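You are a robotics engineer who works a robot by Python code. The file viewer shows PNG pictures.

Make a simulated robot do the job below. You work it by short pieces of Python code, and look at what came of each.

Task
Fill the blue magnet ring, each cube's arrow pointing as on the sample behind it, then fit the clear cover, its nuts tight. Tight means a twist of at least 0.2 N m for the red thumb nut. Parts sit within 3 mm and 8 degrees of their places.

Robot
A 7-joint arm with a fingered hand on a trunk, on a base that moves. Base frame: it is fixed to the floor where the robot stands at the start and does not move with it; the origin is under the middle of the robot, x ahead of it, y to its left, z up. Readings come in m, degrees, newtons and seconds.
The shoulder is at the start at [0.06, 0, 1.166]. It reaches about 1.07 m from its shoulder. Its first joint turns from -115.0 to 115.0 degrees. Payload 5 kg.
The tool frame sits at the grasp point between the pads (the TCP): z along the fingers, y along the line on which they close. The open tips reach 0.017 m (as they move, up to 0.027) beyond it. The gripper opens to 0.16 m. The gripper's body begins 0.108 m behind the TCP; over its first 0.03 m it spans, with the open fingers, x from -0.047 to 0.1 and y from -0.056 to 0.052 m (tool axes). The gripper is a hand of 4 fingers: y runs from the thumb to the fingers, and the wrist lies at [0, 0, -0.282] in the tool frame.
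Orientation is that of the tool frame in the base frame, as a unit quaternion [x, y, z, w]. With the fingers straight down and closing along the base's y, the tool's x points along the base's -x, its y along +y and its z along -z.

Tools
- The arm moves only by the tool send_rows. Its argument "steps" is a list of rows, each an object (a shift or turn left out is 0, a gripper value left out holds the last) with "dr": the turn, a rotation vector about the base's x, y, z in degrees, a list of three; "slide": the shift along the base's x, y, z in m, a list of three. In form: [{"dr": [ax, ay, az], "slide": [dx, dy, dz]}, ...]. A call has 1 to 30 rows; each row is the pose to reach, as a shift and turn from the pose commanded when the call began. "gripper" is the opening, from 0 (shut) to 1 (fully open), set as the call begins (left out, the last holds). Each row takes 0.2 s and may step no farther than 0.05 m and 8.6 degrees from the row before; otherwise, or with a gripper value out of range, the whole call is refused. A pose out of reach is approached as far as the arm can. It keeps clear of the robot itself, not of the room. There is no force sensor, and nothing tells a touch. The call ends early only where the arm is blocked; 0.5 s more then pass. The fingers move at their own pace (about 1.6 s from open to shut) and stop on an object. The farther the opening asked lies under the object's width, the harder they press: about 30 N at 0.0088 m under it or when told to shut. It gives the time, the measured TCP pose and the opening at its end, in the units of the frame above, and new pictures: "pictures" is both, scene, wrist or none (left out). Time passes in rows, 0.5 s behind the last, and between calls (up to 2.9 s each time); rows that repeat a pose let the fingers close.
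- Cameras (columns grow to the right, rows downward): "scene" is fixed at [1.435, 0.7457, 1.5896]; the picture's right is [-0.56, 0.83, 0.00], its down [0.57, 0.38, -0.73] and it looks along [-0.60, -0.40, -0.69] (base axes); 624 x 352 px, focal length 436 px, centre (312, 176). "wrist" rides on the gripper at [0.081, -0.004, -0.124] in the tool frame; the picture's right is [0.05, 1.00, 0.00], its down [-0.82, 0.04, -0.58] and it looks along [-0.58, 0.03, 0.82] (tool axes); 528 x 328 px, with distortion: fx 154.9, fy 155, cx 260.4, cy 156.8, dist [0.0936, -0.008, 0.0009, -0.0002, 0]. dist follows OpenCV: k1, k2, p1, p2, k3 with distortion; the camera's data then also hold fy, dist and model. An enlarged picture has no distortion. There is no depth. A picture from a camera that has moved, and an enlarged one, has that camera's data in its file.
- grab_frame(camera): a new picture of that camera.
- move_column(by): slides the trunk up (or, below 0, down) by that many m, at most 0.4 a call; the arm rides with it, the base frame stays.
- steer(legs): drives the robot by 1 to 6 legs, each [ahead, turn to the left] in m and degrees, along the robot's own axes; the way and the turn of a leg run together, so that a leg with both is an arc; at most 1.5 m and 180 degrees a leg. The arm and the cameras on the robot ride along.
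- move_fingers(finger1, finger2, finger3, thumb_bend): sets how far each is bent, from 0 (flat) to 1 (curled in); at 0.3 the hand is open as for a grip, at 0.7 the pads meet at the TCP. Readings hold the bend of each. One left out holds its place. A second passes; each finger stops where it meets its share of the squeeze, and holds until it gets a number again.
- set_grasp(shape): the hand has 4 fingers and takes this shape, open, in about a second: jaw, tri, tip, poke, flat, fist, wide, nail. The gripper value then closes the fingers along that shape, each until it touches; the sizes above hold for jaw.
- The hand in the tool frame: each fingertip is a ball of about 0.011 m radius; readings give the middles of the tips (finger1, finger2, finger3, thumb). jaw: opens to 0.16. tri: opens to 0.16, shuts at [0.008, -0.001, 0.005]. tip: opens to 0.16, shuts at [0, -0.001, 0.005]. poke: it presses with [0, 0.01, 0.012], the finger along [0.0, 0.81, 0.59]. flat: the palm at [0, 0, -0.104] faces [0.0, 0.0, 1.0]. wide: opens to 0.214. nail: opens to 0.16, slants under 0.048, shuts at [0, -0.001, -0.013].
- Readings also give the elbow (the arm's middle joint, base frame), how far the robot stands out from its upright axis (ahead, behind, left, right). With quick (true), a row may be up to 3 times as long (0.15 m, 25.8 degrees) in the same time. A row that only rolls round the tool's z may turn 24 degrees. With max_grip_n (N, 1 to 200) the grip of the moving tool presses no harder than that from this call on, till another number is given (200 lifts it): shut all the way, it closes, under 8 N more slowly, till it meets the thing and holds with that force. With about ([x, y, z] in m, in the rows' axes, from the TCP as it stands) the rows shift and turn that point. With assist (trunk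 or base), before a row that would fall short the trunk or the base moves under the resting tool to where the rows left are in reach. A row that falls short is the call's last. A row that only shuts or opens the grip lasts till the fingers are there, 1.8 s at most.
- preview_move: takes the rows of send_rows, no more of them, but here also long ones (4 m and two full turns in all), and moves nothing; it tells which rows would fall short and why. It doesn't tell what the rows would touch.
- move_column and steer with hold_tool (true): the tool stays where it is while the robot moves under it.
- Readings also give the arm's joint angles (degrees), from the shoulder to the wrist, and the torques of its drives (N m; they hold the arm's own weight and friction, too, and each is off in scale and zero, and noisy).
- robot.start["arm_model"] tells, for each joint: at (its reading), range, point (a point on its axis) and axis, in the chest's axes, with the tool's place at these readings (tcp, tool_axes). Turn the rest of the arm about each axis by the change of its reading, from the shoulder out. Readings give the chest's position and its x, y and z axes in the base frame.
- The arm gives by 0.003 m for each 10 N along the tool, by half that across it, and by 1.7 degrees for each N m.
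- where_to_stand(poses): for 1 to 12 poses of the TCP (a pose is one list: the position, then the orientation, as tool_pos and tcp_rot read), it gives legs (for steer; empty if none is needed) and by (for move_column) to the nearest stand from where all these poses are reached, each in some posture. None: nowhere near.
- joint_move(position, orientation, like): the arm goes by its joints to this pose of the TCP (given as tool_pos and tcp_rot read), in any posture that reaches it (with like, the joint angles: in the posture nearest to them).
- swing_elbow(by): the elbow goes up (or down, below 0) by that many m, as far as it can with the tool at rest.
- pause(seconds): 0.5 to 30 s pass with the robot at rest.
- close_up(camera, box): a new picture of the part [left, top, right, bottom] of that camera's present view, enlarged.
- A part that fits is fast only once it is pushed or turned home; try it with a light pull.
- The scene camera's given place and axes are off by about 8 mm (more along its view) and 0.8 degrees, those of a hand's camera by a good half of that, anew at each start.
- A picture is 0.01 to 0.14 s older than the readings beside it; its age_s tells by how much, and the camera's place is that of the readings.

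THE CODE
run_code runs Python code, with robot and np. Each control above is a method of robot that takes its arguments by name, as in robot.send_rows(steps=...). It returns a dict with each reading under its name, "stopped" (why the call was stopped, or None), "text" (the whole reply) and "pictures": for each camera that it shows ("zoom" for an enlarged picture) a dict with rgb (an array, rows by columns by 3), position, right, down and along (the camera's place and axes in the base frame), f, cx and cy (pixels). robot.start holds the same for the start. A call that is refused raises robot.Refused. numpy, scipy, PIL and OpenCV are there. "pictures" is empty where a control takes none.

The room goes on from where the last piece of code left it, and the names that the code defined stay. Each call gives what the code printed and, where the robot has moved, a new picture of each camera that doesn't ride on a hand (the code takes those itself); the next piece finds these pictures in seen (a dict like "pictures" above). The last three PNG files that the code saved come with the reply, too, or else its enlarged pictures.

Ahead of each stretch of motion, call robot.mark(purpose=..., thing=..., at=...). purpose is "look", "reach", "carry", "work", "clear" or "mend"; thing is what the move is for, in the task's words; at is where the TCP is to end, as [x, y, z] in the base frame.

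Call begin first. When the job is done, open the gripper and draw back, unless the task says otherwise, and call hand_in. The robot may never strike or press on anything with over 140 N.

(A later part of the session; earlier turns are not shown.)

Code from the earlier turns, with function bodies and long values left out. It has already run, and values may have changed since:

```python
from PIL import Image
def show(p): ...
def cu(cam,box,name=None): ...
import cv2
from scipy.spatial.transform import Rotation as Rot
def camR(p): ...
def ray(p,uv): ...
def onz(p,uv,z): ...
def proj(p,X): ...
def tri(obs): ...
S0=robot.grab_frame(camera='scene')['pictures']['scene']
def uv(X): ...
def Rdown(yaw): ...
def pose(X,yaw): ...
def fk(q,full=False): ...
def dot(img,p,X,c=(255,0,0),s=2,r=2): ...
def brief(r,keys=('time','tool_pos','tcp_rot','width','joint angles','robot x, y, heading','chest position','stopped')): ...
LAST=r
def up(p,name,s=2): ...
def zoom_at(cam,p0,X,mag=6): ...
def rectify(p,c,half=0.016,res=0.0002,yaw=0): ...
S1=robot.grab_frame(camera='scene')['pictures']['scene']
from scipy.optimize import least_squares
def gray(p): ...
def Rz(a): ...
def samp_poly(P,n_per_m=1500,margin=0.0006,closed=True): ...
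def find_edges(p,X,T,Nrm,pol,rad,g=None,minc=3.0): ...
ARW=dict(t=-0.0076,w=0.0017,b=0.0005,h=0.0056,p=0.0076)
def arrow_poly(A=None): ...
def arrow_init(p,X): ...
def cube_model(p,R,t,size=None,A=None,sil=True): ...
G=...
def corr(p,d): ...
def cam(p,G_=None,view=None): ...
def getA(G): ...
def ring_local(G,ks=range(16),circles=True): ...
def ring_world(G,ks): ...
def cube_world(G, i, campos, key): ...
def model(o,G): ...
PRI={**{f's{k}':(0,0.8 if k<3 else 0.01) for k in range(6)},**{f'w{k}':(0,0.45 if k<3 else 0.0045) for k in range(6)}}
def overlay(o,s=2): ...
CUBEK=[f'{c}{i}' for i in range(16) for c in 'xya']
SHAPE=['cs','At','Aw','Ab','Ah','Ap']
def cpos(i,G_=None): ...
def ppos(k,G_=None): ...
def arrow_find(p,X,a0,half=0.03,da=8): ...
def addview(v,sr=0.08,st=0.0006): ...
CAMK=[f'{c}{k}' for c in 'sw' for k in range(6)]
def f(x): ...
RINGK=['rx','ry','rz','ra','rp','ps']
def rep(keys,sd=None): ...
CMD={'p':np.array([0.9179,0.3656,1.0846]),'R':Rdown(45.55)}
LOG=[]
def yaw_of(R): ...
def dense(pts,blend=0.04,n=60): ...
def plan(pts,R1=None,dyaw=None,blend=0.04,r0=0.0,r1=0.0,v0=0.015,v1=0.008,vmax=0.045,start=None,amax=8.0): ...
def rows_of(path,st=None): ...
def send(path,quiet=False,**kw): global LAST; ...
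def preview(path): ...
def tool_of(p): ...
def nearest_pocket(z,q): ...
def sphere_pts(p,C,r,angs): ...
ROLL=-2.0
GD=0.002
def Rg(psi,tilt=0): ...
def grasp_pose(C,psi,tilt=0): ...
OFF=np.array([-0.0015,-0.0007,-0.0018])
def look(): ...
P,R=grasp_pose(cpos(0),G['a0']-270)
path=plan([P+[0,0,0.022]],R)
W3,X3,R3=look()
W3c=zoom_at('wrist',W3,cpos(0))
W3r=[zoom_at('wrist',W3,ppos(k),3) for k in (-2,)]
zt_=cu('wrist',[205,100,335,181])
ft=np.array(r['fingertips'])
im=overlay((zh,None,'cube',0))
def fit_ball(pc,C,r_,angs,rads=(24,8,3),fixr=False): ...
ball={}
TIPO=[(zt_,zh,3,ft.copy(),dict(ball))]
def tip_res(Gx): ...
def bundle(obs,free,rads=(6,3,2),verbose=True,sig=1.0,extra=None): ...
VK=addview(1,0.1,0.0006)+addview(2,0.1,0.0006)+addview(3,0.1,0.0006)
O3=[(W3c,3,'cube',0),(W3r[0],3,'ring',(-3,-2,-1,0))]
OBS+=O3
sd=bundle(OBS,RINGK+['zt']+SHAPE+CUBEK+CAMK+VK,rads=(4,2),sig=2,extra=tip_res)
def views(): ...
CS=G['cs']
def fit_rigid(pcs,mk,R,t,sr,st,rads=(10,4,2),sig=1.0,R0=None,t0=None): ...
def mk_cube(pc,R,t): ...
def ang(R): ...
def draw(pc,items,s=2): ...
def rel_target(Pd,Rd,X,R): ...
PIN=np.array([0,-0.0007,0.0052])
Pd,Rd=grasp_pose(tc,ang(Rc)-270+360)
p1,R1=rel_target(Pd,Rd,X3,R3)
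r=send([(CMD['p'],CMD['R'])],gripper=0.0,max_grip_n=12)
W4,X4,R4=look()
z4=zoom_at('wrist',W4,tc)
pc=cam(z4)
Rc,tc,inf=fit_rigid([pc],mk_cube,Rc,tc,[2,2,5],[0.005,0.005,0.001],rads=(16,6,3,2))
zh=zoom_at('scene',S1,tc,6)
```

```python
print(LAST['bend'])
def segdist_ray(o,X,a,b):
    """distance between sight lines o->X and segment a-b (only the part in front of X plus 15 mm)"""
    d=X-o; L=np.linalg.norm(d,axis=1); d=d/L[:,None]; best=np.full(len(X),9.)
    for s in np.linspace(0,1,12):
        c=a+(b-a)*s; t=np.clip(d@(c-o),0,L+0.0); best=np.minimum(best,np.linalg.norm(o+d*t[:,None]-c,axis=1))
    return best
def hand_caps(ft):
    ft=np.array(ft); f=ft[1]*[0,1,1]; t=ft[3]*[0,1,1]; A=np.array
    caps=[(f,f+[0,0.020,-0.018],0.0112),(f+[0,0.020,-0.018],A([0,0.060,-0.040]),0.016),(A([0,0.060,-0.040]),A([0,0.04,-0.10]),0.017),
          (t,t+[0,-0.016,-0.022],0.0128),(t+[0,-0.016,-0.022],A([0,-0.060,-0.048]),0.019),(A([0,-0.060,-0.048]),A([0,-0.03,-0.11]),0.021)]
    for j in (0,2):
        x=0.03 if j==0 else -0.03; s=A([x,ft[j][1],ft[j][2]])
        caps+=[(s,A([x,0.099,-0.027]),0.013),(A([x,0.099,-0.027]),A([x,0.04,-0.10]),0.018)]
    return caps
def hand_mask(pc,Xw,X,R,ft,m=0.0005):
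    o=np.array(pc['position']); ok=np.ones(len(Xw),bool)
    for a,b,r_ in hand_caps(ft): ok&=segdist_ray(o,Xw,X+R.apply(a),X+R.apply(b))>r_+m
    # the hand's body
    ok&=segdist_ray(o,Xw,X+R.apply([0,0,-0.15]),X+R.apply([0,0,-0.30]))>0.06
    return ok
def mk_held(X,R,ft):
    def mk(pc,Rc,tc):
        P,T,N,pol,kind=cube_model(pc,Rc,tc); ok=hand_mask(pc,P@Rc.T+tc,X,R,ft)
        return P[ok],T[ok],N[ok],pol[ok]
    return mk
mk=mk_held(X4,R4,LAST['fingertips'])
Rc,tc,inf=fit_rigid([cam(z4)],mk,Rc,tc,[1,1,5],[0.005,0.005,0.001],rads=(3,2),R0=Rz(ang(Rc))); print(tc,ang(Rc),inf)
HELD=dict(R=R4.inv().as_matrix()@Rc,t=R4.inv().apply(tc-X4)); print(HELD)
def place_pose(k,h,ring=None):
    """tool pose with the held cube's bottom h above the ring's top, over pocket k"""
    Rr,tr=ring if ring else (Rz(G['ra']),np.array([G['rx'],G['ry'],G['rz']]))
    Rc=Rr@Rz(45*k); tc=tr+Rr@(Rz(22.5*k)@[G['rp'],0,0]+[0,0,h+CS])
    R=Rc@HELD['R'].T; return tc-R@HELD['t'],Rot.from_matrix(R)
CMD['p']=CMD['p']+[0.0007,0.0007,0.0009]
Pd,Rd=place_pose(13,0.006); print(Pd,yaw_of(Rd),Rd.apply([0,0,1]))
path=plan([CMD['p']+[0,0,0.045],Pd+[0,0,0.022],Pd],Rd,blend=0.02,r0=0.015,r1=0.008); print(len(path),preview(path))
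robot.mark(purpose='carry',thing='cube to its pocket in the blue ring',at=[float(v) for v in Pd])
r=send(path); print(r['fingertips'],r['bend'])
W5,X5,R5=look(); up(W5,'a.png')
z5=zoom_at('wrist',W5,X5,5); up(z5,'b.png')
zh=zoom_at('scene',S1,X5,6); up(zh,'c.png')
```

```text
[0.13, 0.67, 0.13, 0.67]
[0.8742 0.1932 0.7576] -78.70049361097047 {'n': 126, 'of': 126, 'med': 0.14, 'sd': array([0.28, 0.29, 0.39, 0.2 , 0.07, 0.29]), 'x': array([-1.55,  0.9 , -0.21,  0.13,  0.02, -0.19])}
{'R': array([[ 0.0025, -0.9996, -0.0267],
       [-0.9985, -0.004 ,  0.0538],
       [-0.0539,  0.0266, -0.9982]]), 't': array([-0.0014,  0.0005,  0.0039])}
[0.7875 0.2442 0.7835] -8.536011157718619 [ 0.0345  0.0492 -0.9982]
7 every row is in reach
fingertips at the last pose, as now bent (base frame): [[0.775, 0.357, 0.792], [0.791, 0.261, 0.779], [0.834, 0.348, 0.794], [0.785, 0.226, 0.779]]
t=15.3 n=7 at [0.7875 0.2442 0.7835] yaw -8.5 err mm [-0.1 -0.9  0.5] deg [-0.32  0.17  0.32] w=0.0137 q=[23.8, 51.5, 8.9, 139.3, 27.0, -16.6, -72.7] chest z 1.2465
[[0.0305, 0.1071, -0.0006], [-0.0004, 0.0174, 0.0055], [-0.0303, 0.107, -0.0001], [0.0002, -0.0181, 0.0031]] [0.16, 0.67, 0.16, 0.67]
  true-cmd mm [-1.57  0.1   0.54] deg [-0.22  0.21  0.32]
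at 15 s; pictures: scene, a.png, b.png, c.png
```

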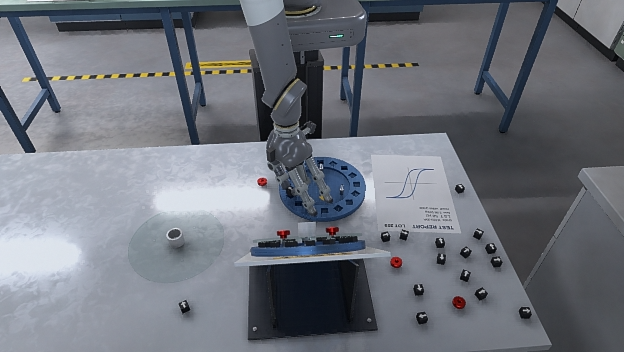

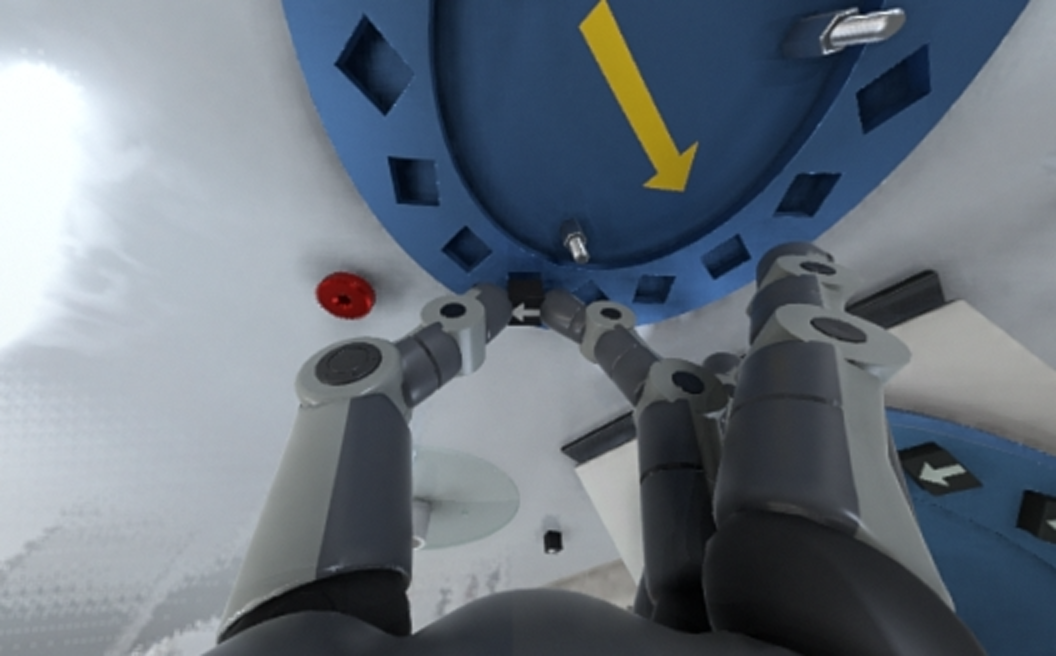

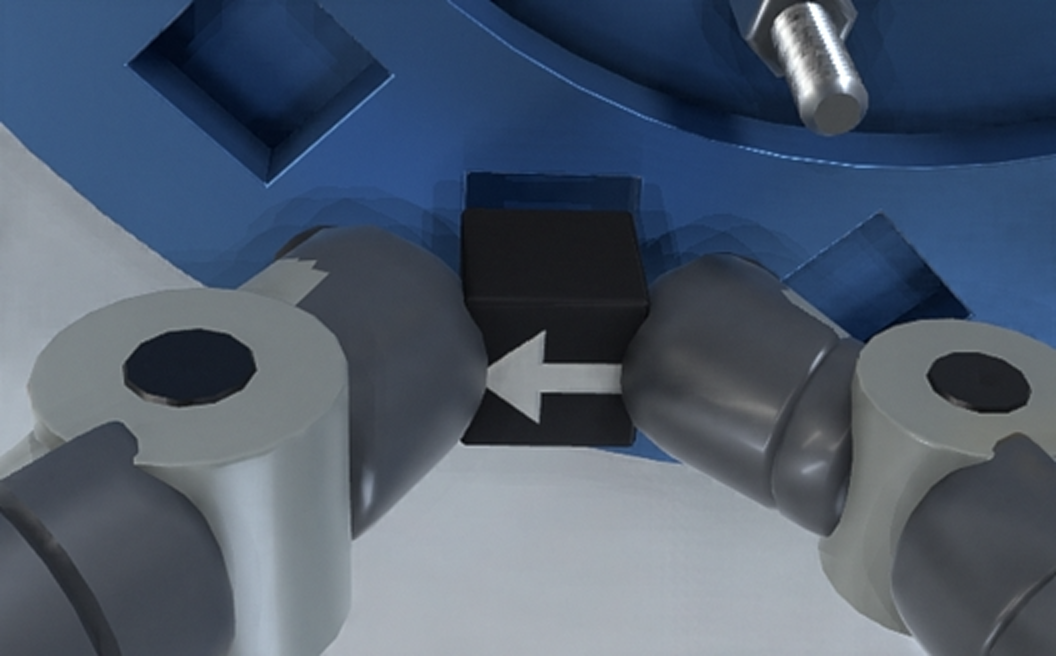

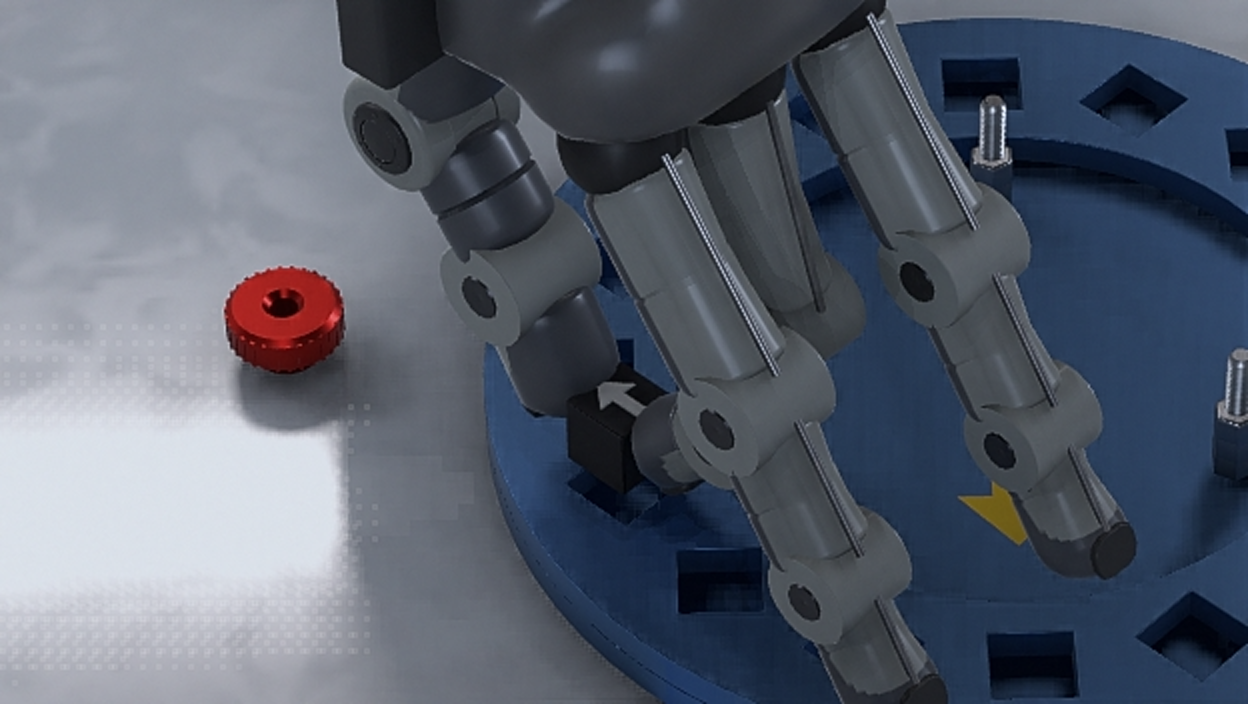

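```python
FILLED={}
G.update(ro=0.1195,ri=0.0757,rs=0.0578,hs=0.026)
def ring_pose(): return Rz(G['ra']),np.array([G['rx'],G['ry'],G['rz']])
def box_occ(o,Xw,Rb,cb,h):
    """sight lines o->X hit the box (centre cb, half size h)"""
    oo=(o-cb)@Rb; d=(Xw-o)@Rb
    with np.errstate(divide='ignore',invalid='ignore'):
        t1=(-h-oo)/d; t2=(h-oo)/d
    tn=np.minimum(t1,t2).max(1); tf=np.maximum(t1,t2).min(1)
    return (tn<tf)&(tn<1)&(tf>0)
def stud_xy(j,Rr=None,tr=None):
    if Rr is None: Rr,tr=ring_pose()
    return tr+Rr@Rz([60,180,-60][j])@[G['rs'],0,0]
def mk_ring(X=None,R=None,ft=None,held=None,circles=True,pockets=True):
    def mk(pc,Rr,tr):
        o=np.array(pc['position']); ol=Rr.T@(o-tr)
        ks=[k for k in range(16) if k not in FILLED] if pockets else []
        P,T,N,pol=ring_local(G,ks)[:4] if ks else (np.zeros((0,3)),)*3+(np.zeros(0),)
        if circles:
            a=np.radians(np.arange(0,360,1.0)); e=np.c_[np.cos(a),np.sin(a),0*a]; t=np.c_[-np.sin(a),np.cos(a),0*a]
            m=((ol-e*G['ro'])*e).sum(1)<-0.004   # outer wall hidden
            P=np.r_[P,e[m]*G['ro']]; T=np.r_[T,t[m]]; N=np.r_[N,e[m]]; pol=np.r_[pol,np.ones(m.sum())]
            m=((ol-e*G['ri'])*e).sum(1)<-0.03    # inner wall seen
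            P=np.r_[P,e[m]*G['ri']]; T=np.r_[T,t[m]]; N=np.r_[N,e[m]]; pol=np.r_[pol,np.ones(m.sum())]
        Xw=P@Rr.T+tr; q=proj(pc,Xw); H,W=pc['rgb'].shape[:2]
        ok=((Xw-o)@np.array(pc['along'])>0.02)&(q[:,0]>4)&(q[:,0]<W-5)&(q[:,1]>4)&(q[:,1]<H-5)
        if X is not None: ok&=hand_mask(pc,Xw,X,R,ft,0.002)
        if held is not None: ok&=~box_occ(o,Xw,held[0],held[1]-held[0][:,2]*CS/2,CS/2+0.0008)
        for k in FILLED: ok&=~box_occ(o,Xw,Rr@Rz(45*k),tr+Rr@Rz(22.5*k)@[G['rp'],0,0.001],CS/2+0.0015)
        for j in range(3): s=stud_xy(j,Rr,tr); ok&=segdist_ray(o,Xw,s+[0,0,-0.008],s+[0,0,0.026])>0.006
        return P[ok],T[ok],N[ok],pol[ok]
    return mk
def ring_zooms(W,k,mag=4):
    pc=cam(W); out=[]; cs=[]
    for dk in (0,-1,1,-2,2,-3,3,-4,4,-5,5):
        X=ppos(k+dk); c=proj(pc,X)
        if (X-pc['position'])@pc['along']<0.03 or not(20<c[0]<508 and 10<c[1]<200): continue
        if any(abs(c[0]-d[0])<45 and abs(c[1]-d[1])<26 for d in cs): continue
        cs.append(c); out.append(zoom_at('wrist',pc,X,mag))
        if len(out)>=5: break
    return out
ft=LAST['fingertips']; Rc=R5.as_matrix()@HELD['R']; tc=X5+R5.apply(HELD['t'])
z5=zoom_at('wrist',cam(W5),tc+[0,0,-0.008],6)
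Rc,tc,inf=fit_rigid([cam(z5)],mk_held(X5,R5,ft),Rc,tc,[2,2,2],[0.002]*3,rads=(6,3,2)); print(inf)
print(R5.inv().as_matrix()@Rc,R5.inv().apply(tc-X5))
zs5=ring_zooms(W5,13); print(len(zs5))
mk=mk_ring(X5,R5,ft,(Rc,tc),circles=False)
Rr,tr,inf=fit_rigid([cam(z) for z in zs5+[z5]],mk,*ring_pose(),[0.15,0.15,0.2],[0.001]*3,rads=(8,4,2),sig=2); print(inf)
mk=mk_ring(X5,R5,ft,(Rc,tc))
ims=[draw(cam(z),[(mk,Rr,tr),(mk_held(X5,R5,ft),Rc,tc)],1) for z in zs5+[z5]]; ims+=[0*ims[0]]*(6-len(ims))
Image.fromarray(np.vstack([np.hstack(ims[i:i+2]) for i in (0,2,4)])).save('a.png')
def cube_vs_pocket(k,Rc,tc,Rr,tr):
    Rp=Rr@Rz(45*k); tp=tr+Rr@Rz(22.5*k)@[G['rp'],0,0]
    return np.round(Rp.T@(tc-Rc[:,2]*CS-tp)*1000,2),np.round(np.degrees(Rot.from_matrix(Rp.T@Rc).as_rotvec()),2)
print('bottom vs pocket',cube_vs_pocket(13,Rc,tc,Rr,tr))
# circles' radii
for nm,rr in (('ro',G['ro']),('ri',G['ri'])):
    v=[]
    for z in zs5:
        pc=cam(z); P,T,N,pol=mk_ring(X5,R5,ft,(Rc,tc),pockets=False)(pc,Rr,tr); m=np.abs(np.linalg.norm(P,axis=1)-rr)<1e-4
        if m.sum()<3: continue
        q,n,ok,b=find_edges(pc,P[m]@Rr.T+tr,T[m]@Rr.T,N[m]@Rr.T,1,6)
        if ok.sum()>2: v.append(np.linalg.norm(onz(pc,q[ok],tr[2])-tr,axis=1))
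    print(nm,[(len(a),np.median(a).round(5),a.std().round(5)) for a in v])
```

```text
{'n': 119, 'of': 126, 'med': 0.24, 'sd': array([0.35, 0.31, 0.46, 0.25, 0.04, 0.33]), 'x': array([-0.48, -0.03, -0.48, -0.15,  0.  ,  0.21])}
[[ 0.0107 -0.9996 -0.025 ]
 [-0.998  -0.0123  0.062 ]
 [-0.0623  0.0243 -0.9978]] [-0.0012  0.0005  0.0037]
5
{'n': 556, 'of': 556, 'med': 0.17, 'sd': array([0.06, 0.1 , 0.03, 0.04, 0.06, 0.11]), 'x': array([ 0.03,  0.11,  0.04, -1.35,  0.86,  0.12])}
bottom vs pocket (array([ 1.09, -0.33,  6.81]), array([ 0.04, -0.74, -0.2 ]))
ro [(17, np.float64(0.11923), np.float64(5e-05)), (27, np.float64(0.11922), np.float64(0.00027)), (18, np.float64(0.11916), np.float64(0.0007)), (18, np.float64(0.11924), np.float64(0.00035)), (25, np.float64(0.11946), np.float64(7e-05))]
ri [(69, np.float64(0.07563), np.float64(7e-05)), (50, np.float64(0.07565), np.float64(0.00014)), (83, np.float64(0.07566), np.float64(6e-05)), (3, np.float64(0.07596), np.float64(4e-05)), (62, np.float64(0.07566), np.float64(5e-05))]
at 15 s; pictures: a.png
```

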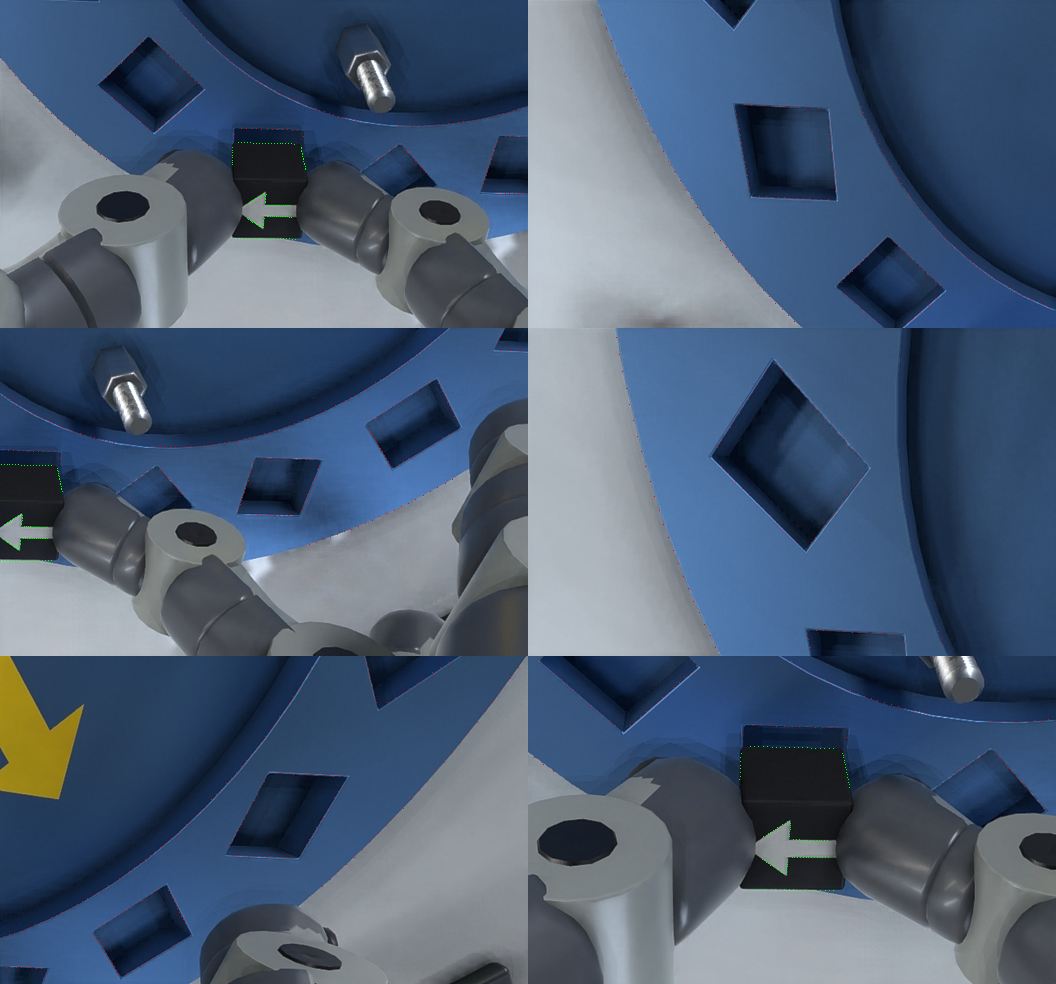

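```python
G.update(ro=0.11923,ri=0.07565)
def measure(k,pics=True,name='a.png',sr=1.5):
    W,X,R=look(); ft=LAST['fingertips']; Rc=R.as_matrix()@HELD['R']; tc=X+R.apply(HELD['t'])
    z=zoom_at('wrist',cam(W),tc+[0,0,-0.008],6); mkh=mk_held(X,R,ft)
    Rc,tc,inf=fit_rigid([cam(z)],mkh,Rc,tc,[sr]*3,[0.001]*3,rads=(6,3,2))
    zs=ring_zooms(W,k); mk=mk_ring(X,R,ft,(Rc,tc))
    Rr,tr,inf2=fit_rigid([cam(q) for q in zs+[z]],mk,*ring_pose(),[0.15,0.15,0.2],[0.001]*3,rads=(10,4,2),sig=2)
    e,a=cube_vs_pocket(k,Rc,tc,Rr,tr)
    print('  cube',inf['n'],inf['of'],inf['med'],inf['x'],'| ring',inf2['n'],inf2['of'],inf2['med'],inf2['x'],inf2['sd'][2:]); print('  bottom vs pocket mm',e,'deg',a)
    if pics: Image.fromarray(draw(cam(z),[(mk,Rr,tr),(mkh,Rc,tc)])).save(name)
    HELD['R']=R.inv().as_matrix()@Rc; HELD['t']=R.inv().apply(tc-X)
    return dict(X=X,R=R,ring=(Rr,tr),cube=(Rc,tc),e=e,a=a,z=z,zs=zs,W=W,ci=inf,ri=inf2)
HELD['R']=R5.inv().as_matrix()@Rc; HELD['t']=R5.inv().apply(tc-X5)
p1,R1=rel_target(*place_pose(13,0.0015,(Rr,tr)),X5,R5); print((p1-CMD['p'])*1000,np.degrees((R1*CMD['R'].inv()).as_rotvec()))
r=send(plan([p1],R1)); print(r['fingertips'])
M=measure(13)
zh=zoom_at('scene',S1,M['X'],6); up(zh,'b.png')
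```

```text
[ 0.4544  0.7587 -5.3122] [ 0.7368 -0.068   0.2027]
t=16.0 n=1 at [0.7879 0.2449 0.7782] yaw -8.3 err mm [0.5 1.2 1. ] deg [-0.04 -0.06 -0.11] w=0.0137 q=[25.7, 52.7, 10.2, 139.2, 25.9, -18.4, -72.0] chest z 1.2464
[[0.0305, 0.1071, -0.0006], [-0.0004, 0.0174, 0.0055], [-0.0303, 0.107, -0.0001], [0.0002, -0.0181, 0.0031]]
  true-cmd mm [-1.43  1.21  1.52] deg [ 0.02 -0.05  0.04]
  cube 108 126 0.22 [ 0.46  0.21  0.3   0.08  0.   -0.1 ] | ring 939 960 0.24 [-0.04  0.01 -0.03 -1.06  0.1   0.16] [0.03 0.04 0.06 0.08]
  bottom vs pocket mm [-2.16 -0.32  2.14] deg [-0.17  0.76  0.08]
at 16 s; pictures: scene, a.png, b.png
```

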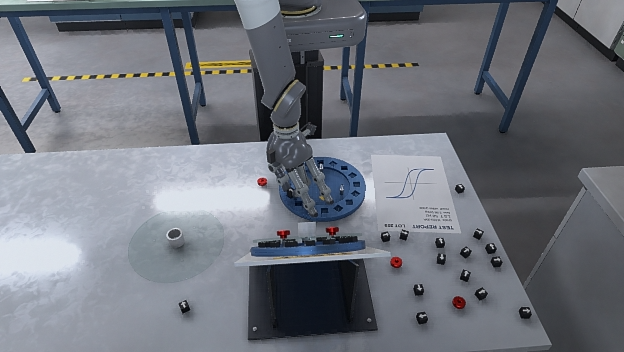

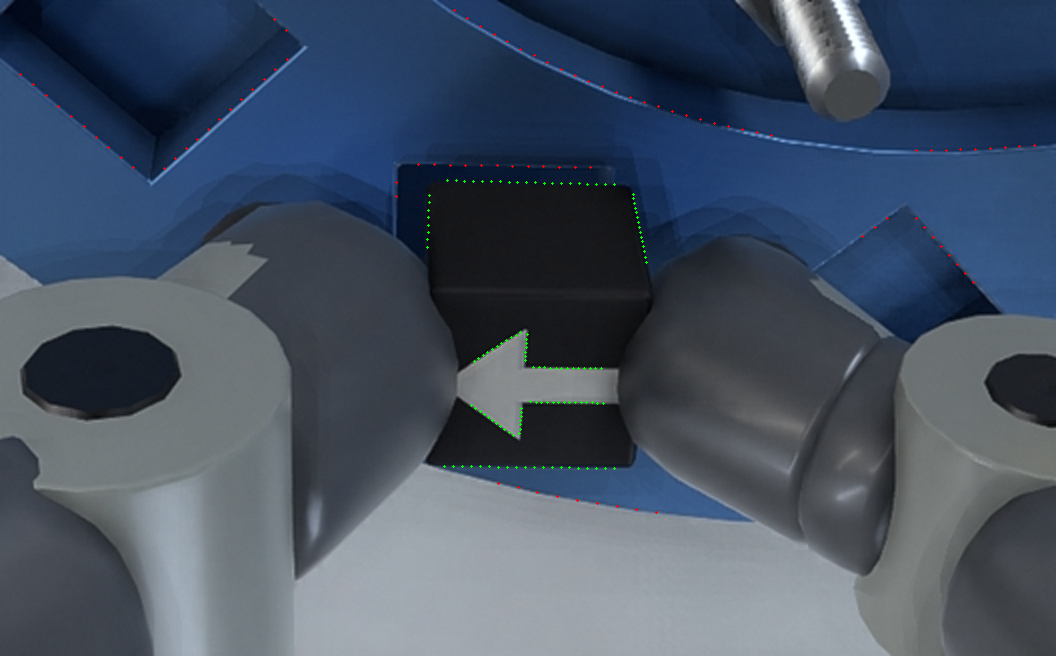

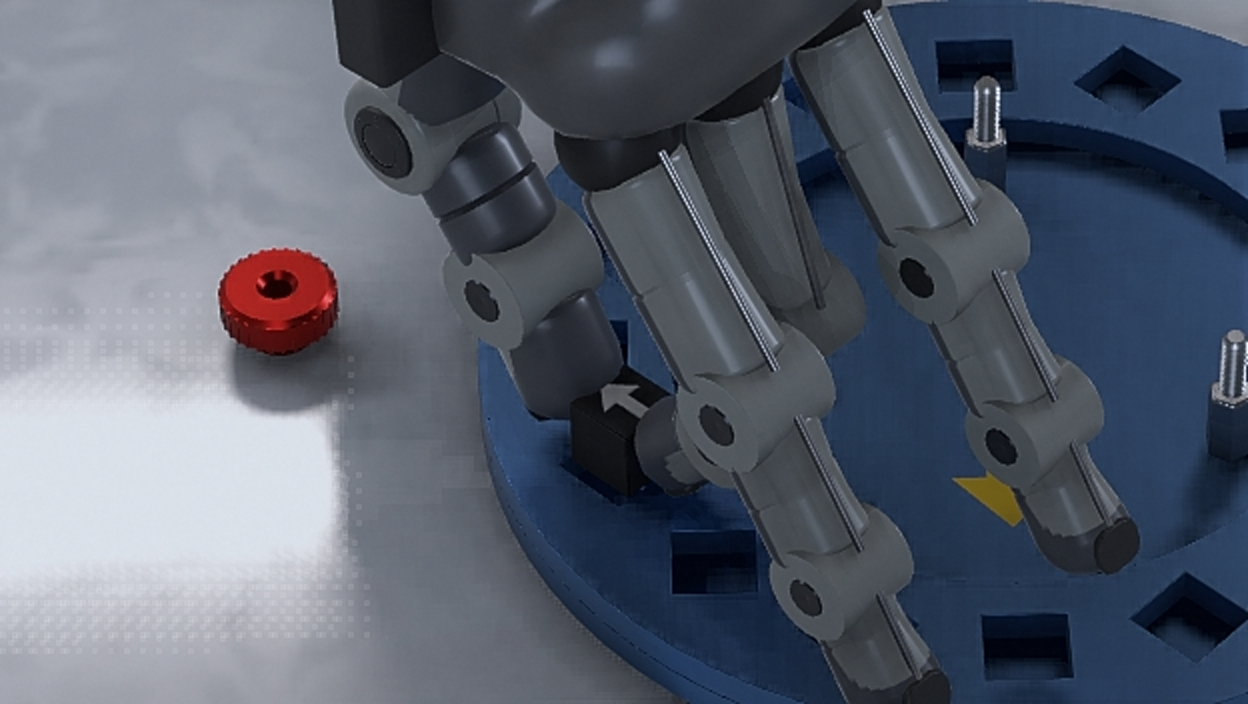

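```python
M2=measure(13,pics=False)
r=robot.pause(seconds=0.5); print(r['time'],r['tool_pos'],r['joint angles'],r['chest position'],r['fingertips']); LAST=r
M3=measure(13,pics=False)
for p_,R_,r in LOG: print(r['time'],r['tool_pos'],r['joint angles'],r['joint torques'],r['chest position'],r['robot x, y, heading'])
```

```text
true-cmd mm [-1.43  1.21  1.52] deg [ 0.02 -0.05  0.04]
  cube 111 126 0.21 [ 0.01 -0.03  0.03  0.03  0.   -0.03] | ring 942 960 0.24 [-0.04  0.01 -0.03 -1.06  0.1   0.16] [0.03 0.04 0.06 0.08]
  bottom vs pocket mm [-2.17 -0.29  2.11] deg [-0.14  0.78  0.12]
16.5 [0.7884, 0.246, 0.7792] [25.8, 52.7, 10.2, 139.2, 25.9, -18.4, -72.0] [0.4853, 0.0333, 1.2464] [[0.0305, 0.1071, -0.0006], [-0.0004, 0.0174, 0.0055], [-0.0303, 0.107, -0.0001], [0.0002, -0.0181, 0.0031]]
  true-cmd mm [-1.46  1.11  1.5 ] deg [ 0.05 -0.03  0.06]
  cube 108 126 0.2 [ 0.07  0.02  0.06  0.04 -0.   -0.05] | ring 941 964 0.23 [-0.05  0.03 -0.03 -1.    0.19  0.08] [0.03 0.04 0.06 0.08]
  bottom vs pocket mm [-2.   -0.32  2.13] deg [-0.18  0.88  0.2 ]
9.7 [0.8767, 0.1988, 0.8745] [24.2, 36.0, -2.0, 133.3, 3.1, 12.8, -92.3] [2.15, -24.28, 1.28, -2.24, -0.15, 0.04, -0.34] [0.4851, 0.0333, 1.2463] [0.4877, 0.0307, 45.3]
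11.2 [0.873, 0.1965, 0.7862] [30.3, 50.8, 2.6, 129.0, 4.6, 0.4, -90.1] [2.21, -25.42, 3.18, -0.02, -0.28, 0.22, -0.37] [0.4854, 0.0328, 1.2463] [0.4877, 0.0307, 45.3]
11.9 [0.8729, 0.1923, 0.761] [30.9, 54.6, 2.4, 127.7, 5.1, -3.1, -89.0] [1.98, -26.45, 2.09, 0.15, -0.12, 0.1, -0.28] [0.4853, 0.0335, 1.2463] [0.4877, 0.0307, 45.3]
13.4 [0.8728, 0.1924, 0.7612] [30.8, 54.6, 2.3, 127.7, 5.1, -3.2, -89.0] [1.94, -25.96, 2.43, 0.28, -0.17, 0.12, -0.31] [0.4853, 0.0333, 1.2463] [0.4877, 0.0307, 45.3]
15.3 [0.7874, 0.2433, 0.784] [23.8, 51.5, 8.9, 139.3, 27.0, -16.6, -72.7] [2.44, -23.45, 3.88, 2.01, -0.34, 0.0, -0.23] [0.4852, 0.0331, 1.2465] [0.4877, 0.0307, 45.3]
16.0 [0.7884, 0.2461, 0.7792] [25.7, 52.7, 10.2, 139.2, 25.9, -18.4, -72.0] [2.52, -23.8, 4.25, 2.3, -0.45, 0.02, -0.26] [0.4852, 0.0333, 1.2464] [0.4877, 0.0307, 45.3]
at 16 s; pictures: scene, 154_zoom.png, 155_zoom.png, 156_zoom.png
```

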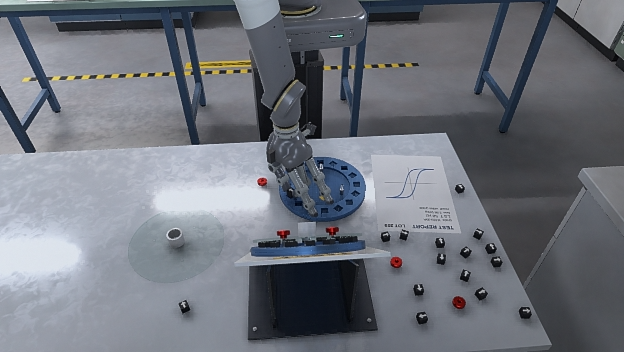

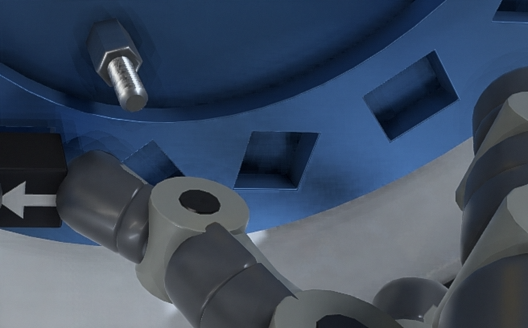

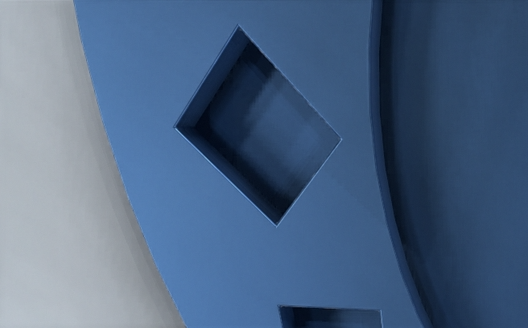

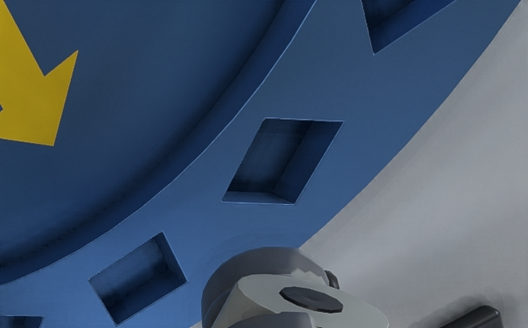

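```python
HY=[]
def true_tool(M):
    Rr,tr=M['ring']; R0,t0=ring_pose(); D=R0@Rr.T
    return t0+D@(M['X']-tr),Rot.from_matrix(D)*M['R']
def rec(M):
    X,R=true_tool(M); e=np.r_[(X-CMD['p'])*1000,np.degrees((R*CMD['R'].inv()).as_rotvec())]
    HY.append((CMD['p'].copy(),CMD['R'],np.array(LAST['joint angles']),e)); print('  track err',np.round(e,2))
def shift_for(M,k,h):
    Rp=M['ring'][0]@Rz(45*k); return Rp@(np.array([0,0,h])-M['e']/1000)
rec(M3)
d=shift_for(M3,13,0.0013); print(d*1000)
r=send([(CMD['p']+d,CMD['R'])]); M=measure(13); rec(M)
```

```text
track err [-0.45  0.93  1.41  0.1  -0.06  0.09]
[ 0.0102 -2.0261 -0.8283]
t=16.9 n=1 at [0.7879 0.2429 0.7773] yaw -8.3 err mm [ 0.5 -0.5  1.8] deg [-0.03  0.05  0.01] w=0.0137 q=[26.4, 52.9, 10.2, 139.2, 25.4, -18.6, -72.1] chest z 1.2464
  true-cmd mm [0.44 0.36 0.57] deg [0.12 0.01 0.11]
  cube 105 128 0.14 [-0.47  0.56 -0.04 -0.55 -0.01  0.73] | ring 914 936 0.23 [ 0.    0.04 -0.02 -0.1   0.54 -0.39] [0.03 0.04 0.05 0.08]
  bottom vs pocket mm [1.17 0.43 1.64] deg [-0.69  0.34  0.2 ]
  track err [ 0.53 -0.15  1.02  0.12 -0.03  0.13]
at 17 s; pictures: scene, a.png
```

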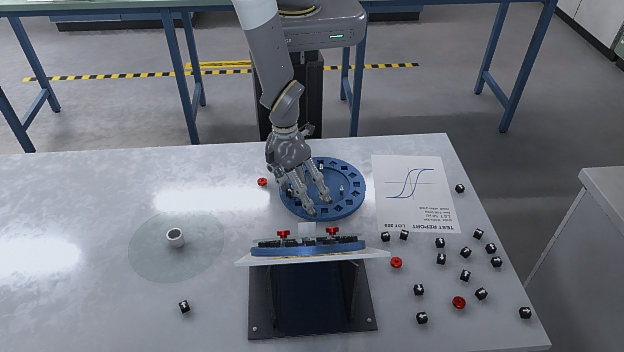

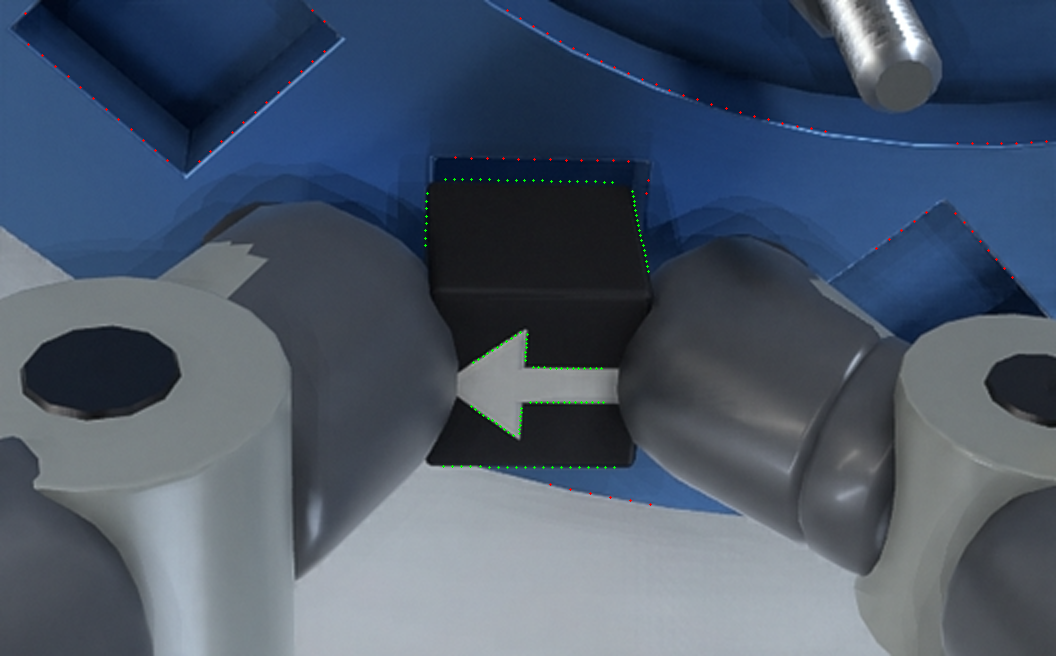

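```python
d=shift_for(M,13,0.0009); print(d*1000)
p0=CMD['p'].copy()
r=send([(p0+d*t,CMD['R']) for t in (0.4,0.8,1.0)]); M=measure(13); rec(M); print(r['joint torques'])
```

```text
[-0.2469  1.222  -0.7397]
t=17.8 n=3 at [0.7877 0.2441 0.7766] yaw -8.3 err mm [ 1.1 -0.8 -0.2] deg [-0.04 -0.06 -0.11] w=0.0138 q=[26.2, 53.3, 10.2, 139.0, 25.5, -18.7, -71.9] chest z 1.2465
  true-cmd mm [ 0.32 -0.49 -0.44] deg [0.05 0.04 0.12]
  cube 119 128 0.2 [-0.57  0.3  -0.33 -0.31  0.05  0.45] | ring 861 884 0.23 [-0.03  0.05  0.05  0.11 -0.25 -0.01] [0.03 0.04 0.05 0.08]
  bottom vs pocket mm [ 0.43 -0.74 -0.04] deg [-0.91 -0.31 -0.2 ]
  track err [ 0.14 -0.32 -0.38  0.08 -0.01  0.07]
[2.3, -23.78, 3.94, 1.97, -0.2, 0.02, -0.31]
at 18 s; pictures: scene, a.png
```

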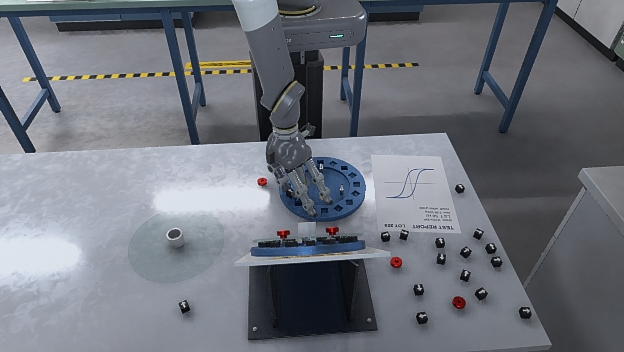

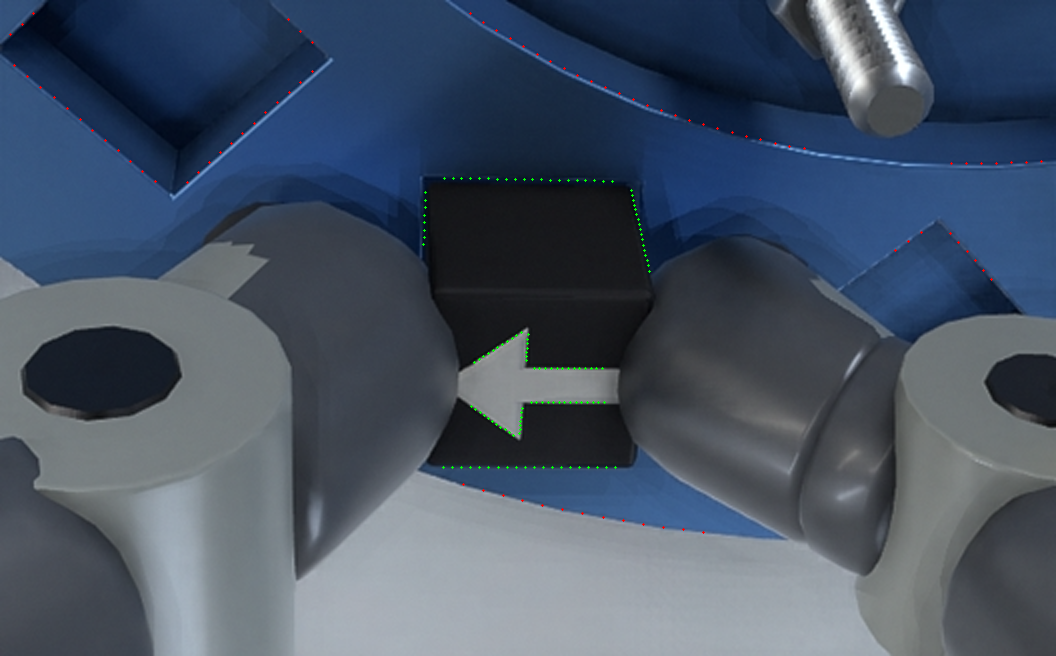

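```python
def regist(pc,ring):
    """picture's camera moved so that the ring it sees lies at the ring's known pose"""
    Rr,tr=ring; R0,t0=ring_pose(); D=R0@Rr.T; q=dict(pc)
    q['position']=t0+D@(np.array(pc['position'])-tr)
    for k in ('right','down','along'): q[k]=D@np.array(pc[k])
    return q
Rc0,tc0,inf=fit_rigid([cam(z4)],mk_held(X4,R4,LOG[3][2]['fingertips']),Rz(-78.5),np.array([0.8741,0.1931,0.7578]),[2,2,5],[0.005,0.005,0.002],rads=(6,3,2))
H0=dict(R=R4.inv().as_matrix()@Rc0,t=R4.inv().apply(tc0-X4)); print(inf,H0['t'],HELD['t'])
Xt,Rt=true_tool(M); Rc=Rt.as_matrix()@H0['R']; tc=Xt+Rt.apply(H0['t'])
print('with the grip as measured on the table',cube_vs_pocket(13,Rc,tc,*ring_pose()))
zh=zoom_at('scene',cam(S1),tc,6); mkh=mk_held(Xt,Rt,LAST['fingertips'])
im=draw(cam(zh),[(mk_ring(Xt,Rt,LAST['fingertips'],(Rc,tc)),*ring_pose()),(mkh,Rc,tc)],4)
Image.fromarray(im[400:1100,750:1750]).save('a.png')
im=draw(regist(cam(M['z']),M['ring']),[(mk_ring(Xt,Rt,LAST['fingertips'],(Rc,tc)),*ring_pose()),(mkh,Rc,tc)],4)
Image.fromarray(np.clip(im[250:1000,700:1450].astype(float)*2,0,255).astype(np.uint8)).save('b.png')
```

```text
{'n': 126, 'of': 126, 'med': 0.14, 'sd': array([0.29, 0.3 , 0.4 , 0.21, 0.07, 0.3 ]), 'x': array([-1.66,  0.97, -0.28,  0.13,  0.08, -0.23])} [-0.0014  0.0005  0.004 ] [-0.0005  0.0005  0.0027]
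with the grip as measured on the table (array([ 0.01,  0.42, -1.31]), array([-0.13,  0.73,  0.2 ]))
at 18 s; pictures: a.png, b.png
```

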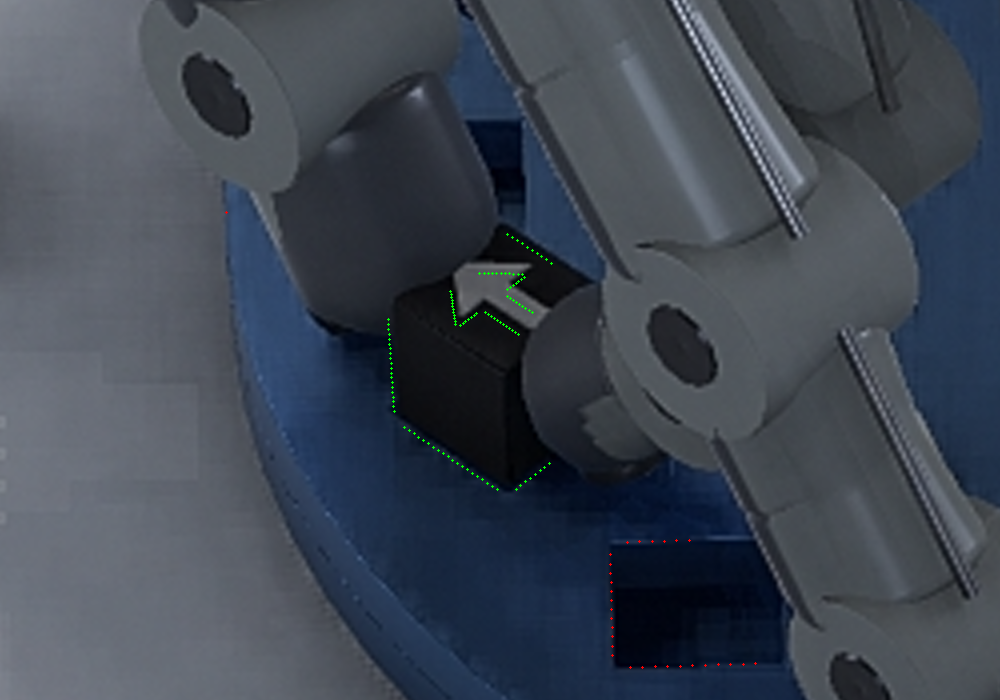

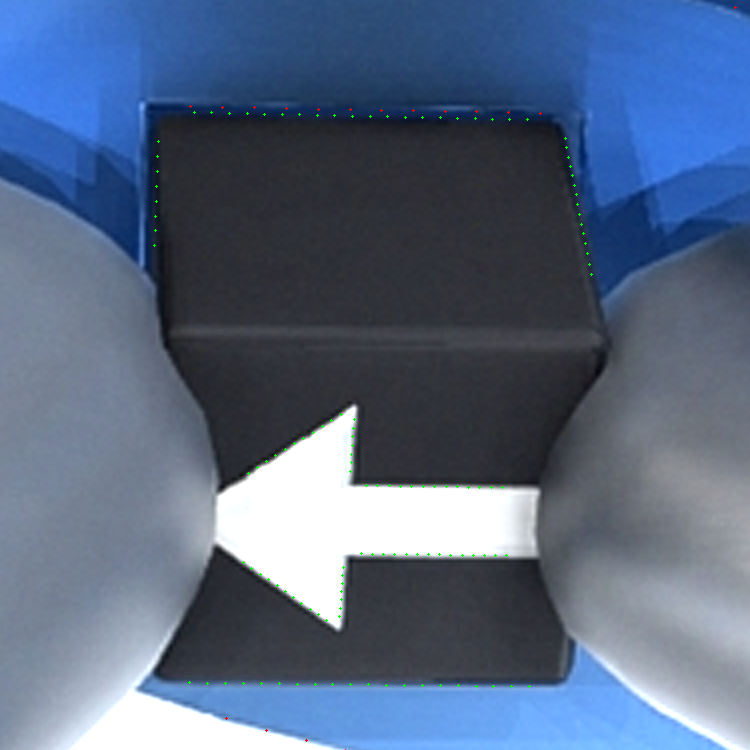

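```python
def joint_fit(M,k,Rc=None,tc=None,name=None):
    Xt,Rt=true_tool(M); ft=LAST['fingertips']
    Rc=Rt.as_matrix()@HELD['R']; tc=Xt+Rt.apply(HELD['t'])
    zh=zoom_at('scene',cam(S1),tc,6); pw=regist(cam(M['z']),M['ring']); ps=cam(zh)
    def mk(pc,Rc,tc):
        P,T,N,pol,kind=cube_model(pc,Rc,tc); ok=hand_mask(pc,P@Rc.T+tc,Xt,Rt,ft)&(kind<3)
        return P[ok],T[ok],N[ok],pol[ok]
    Rc,tc,inf=fit_rigid([pw,ps],mk,Rc,tc,[1.5]*3,[0.001]*3,rads=(5,3,2))
    print('  joint',inf,cube_vs_pocket(k,Rc,tc,*ring_pose()),'in tool',Rt.inv().apply(tc-Xt)*1000,np.degrees(Rot.from_matrix((Rg(0).as_matrix()@Rt.inv().as_matrix()@Rc)@Rz(ang(Rg(0).as_matrix()@Rt.inv().as_matrix()@Rc)).T).as_rotvec()))
    if name:
        a=draw(pw,[(mk_ring(Xt,Rt,ft,(Rc,tc)),*ring_pose()),(mkh_full(Xt,Rt,ft),Rc,tc)],3)[150:850,400:1200]
        b=draw(ps,[(mk_ring(Xt,Rt,ft,(Rc,tc)),*ring_pose()),(mkh_full(Xt,Rt,ft),Rc,tc)],3)[180:880,600:1250]
        Image.fromarray(np.clip(np.hstack([a,b])*1.5,0,255).astype(np.uint8)).save(name)
    return Rc,tc,Xt,Rt
mkh_full=mk_held
Rc,tc,Xt,Rt=joint_fit(M,13)
HELD.update(R=Rt.inv().as_matrix()@Rc,t=Rt.inv().apply(tc-Xt))
e,a=cube_vs_pocket(13,Rc,tc,*ring_pose()); M['e']=e
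d=shift_for(M,13,-0.003); print(d*1000); p0=CMD['p'].copy()
robot.mark(purpose='carry',thing='cube into its pocket',at=[float(v) for v in p0+d])
r=send([(p0+d*t,CMD['R']) for t in (0.35,0.7,1.0)]); H1=dict(HELD); M=measure(13,pics=False); HELD.update(H1); rec(M); print(r['joint torques'],r['fingertips'])
Rc,tc,Xt,Rt=joint_fit(M,13,name='a.png')
```

```text
joint {'n': 167, 'of': 184, 'med': 0.12, 'sd': array([0.36, 0.4 , 0.47, 0.05, 0.04, 0.06]), 'x': array([ 0.41, -0.26,  0.33,  0.18,  0.01, -0.23])} (array([ 0.26, -0.51, -0.27]), array([-0.71,  0.14,  0.14])) in tool [-0.7061  0.5201  2.9554] [-1.761   2.2018 -0.0339]
[ 0.5409  0.1785 -2.7306]
t=18.4 n=3 at [0.7882 0.2443 0.7739] yaw -8.3 err mm [ 0.7 -1.2  2.1] deg [-0.04  0.05  0.13] w=0.0139 q=[26.0, 53.3, 10.0, 138.9, 25.6, -18.6, -72.0] chest z 1.2466
  true-cmd mm [-0.15 -0.87  1.97] deg [-0.06  0.05  0.15]
  cube 121 128 0.15 [-0.6   0.32  0.03  0.04  0.2   0.08] | ring 850 871 0.21 [-0.02  0.04  0.06  0.08 -0.24 -0.11] [0.03 0.04 0.05 0.08]
  bottom vs pocket mm [ 0.5  -0.44 -0.42] deg [-0.95 -0.63  0.18]
  track err [-0.3  -0.72  2.13 -0.04  0.01  0.09]
[1.71, -22.09, 3.23, 1.23, -0.22, 0.23, -0.35] [[0.0305, 0.1071, -0.0006], [-0.0004, 0.0174, 0.0055], [-0.0303, 0.107, -0.0001], [0.0002, -0.0181, 0.0031]]
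  joint {'n': 167, 'of': 184, 'med': 0.14, 'sd': array([0.36, 0.39, 0.46, 0.05, 0.03, 0.06]), 'x': array([-0.61,  0.05,  0.15,  0.03,  0.22,  0.08])} (array([ 0.47, -0.37, -0.42]), array([-0.68, -0.6 ,  0.3 ])) in tool [-0.708   0.7474  2.8921] [-2.3781  2.1642 -0.0449]
at 18 s; pictures: scene, a.png
```

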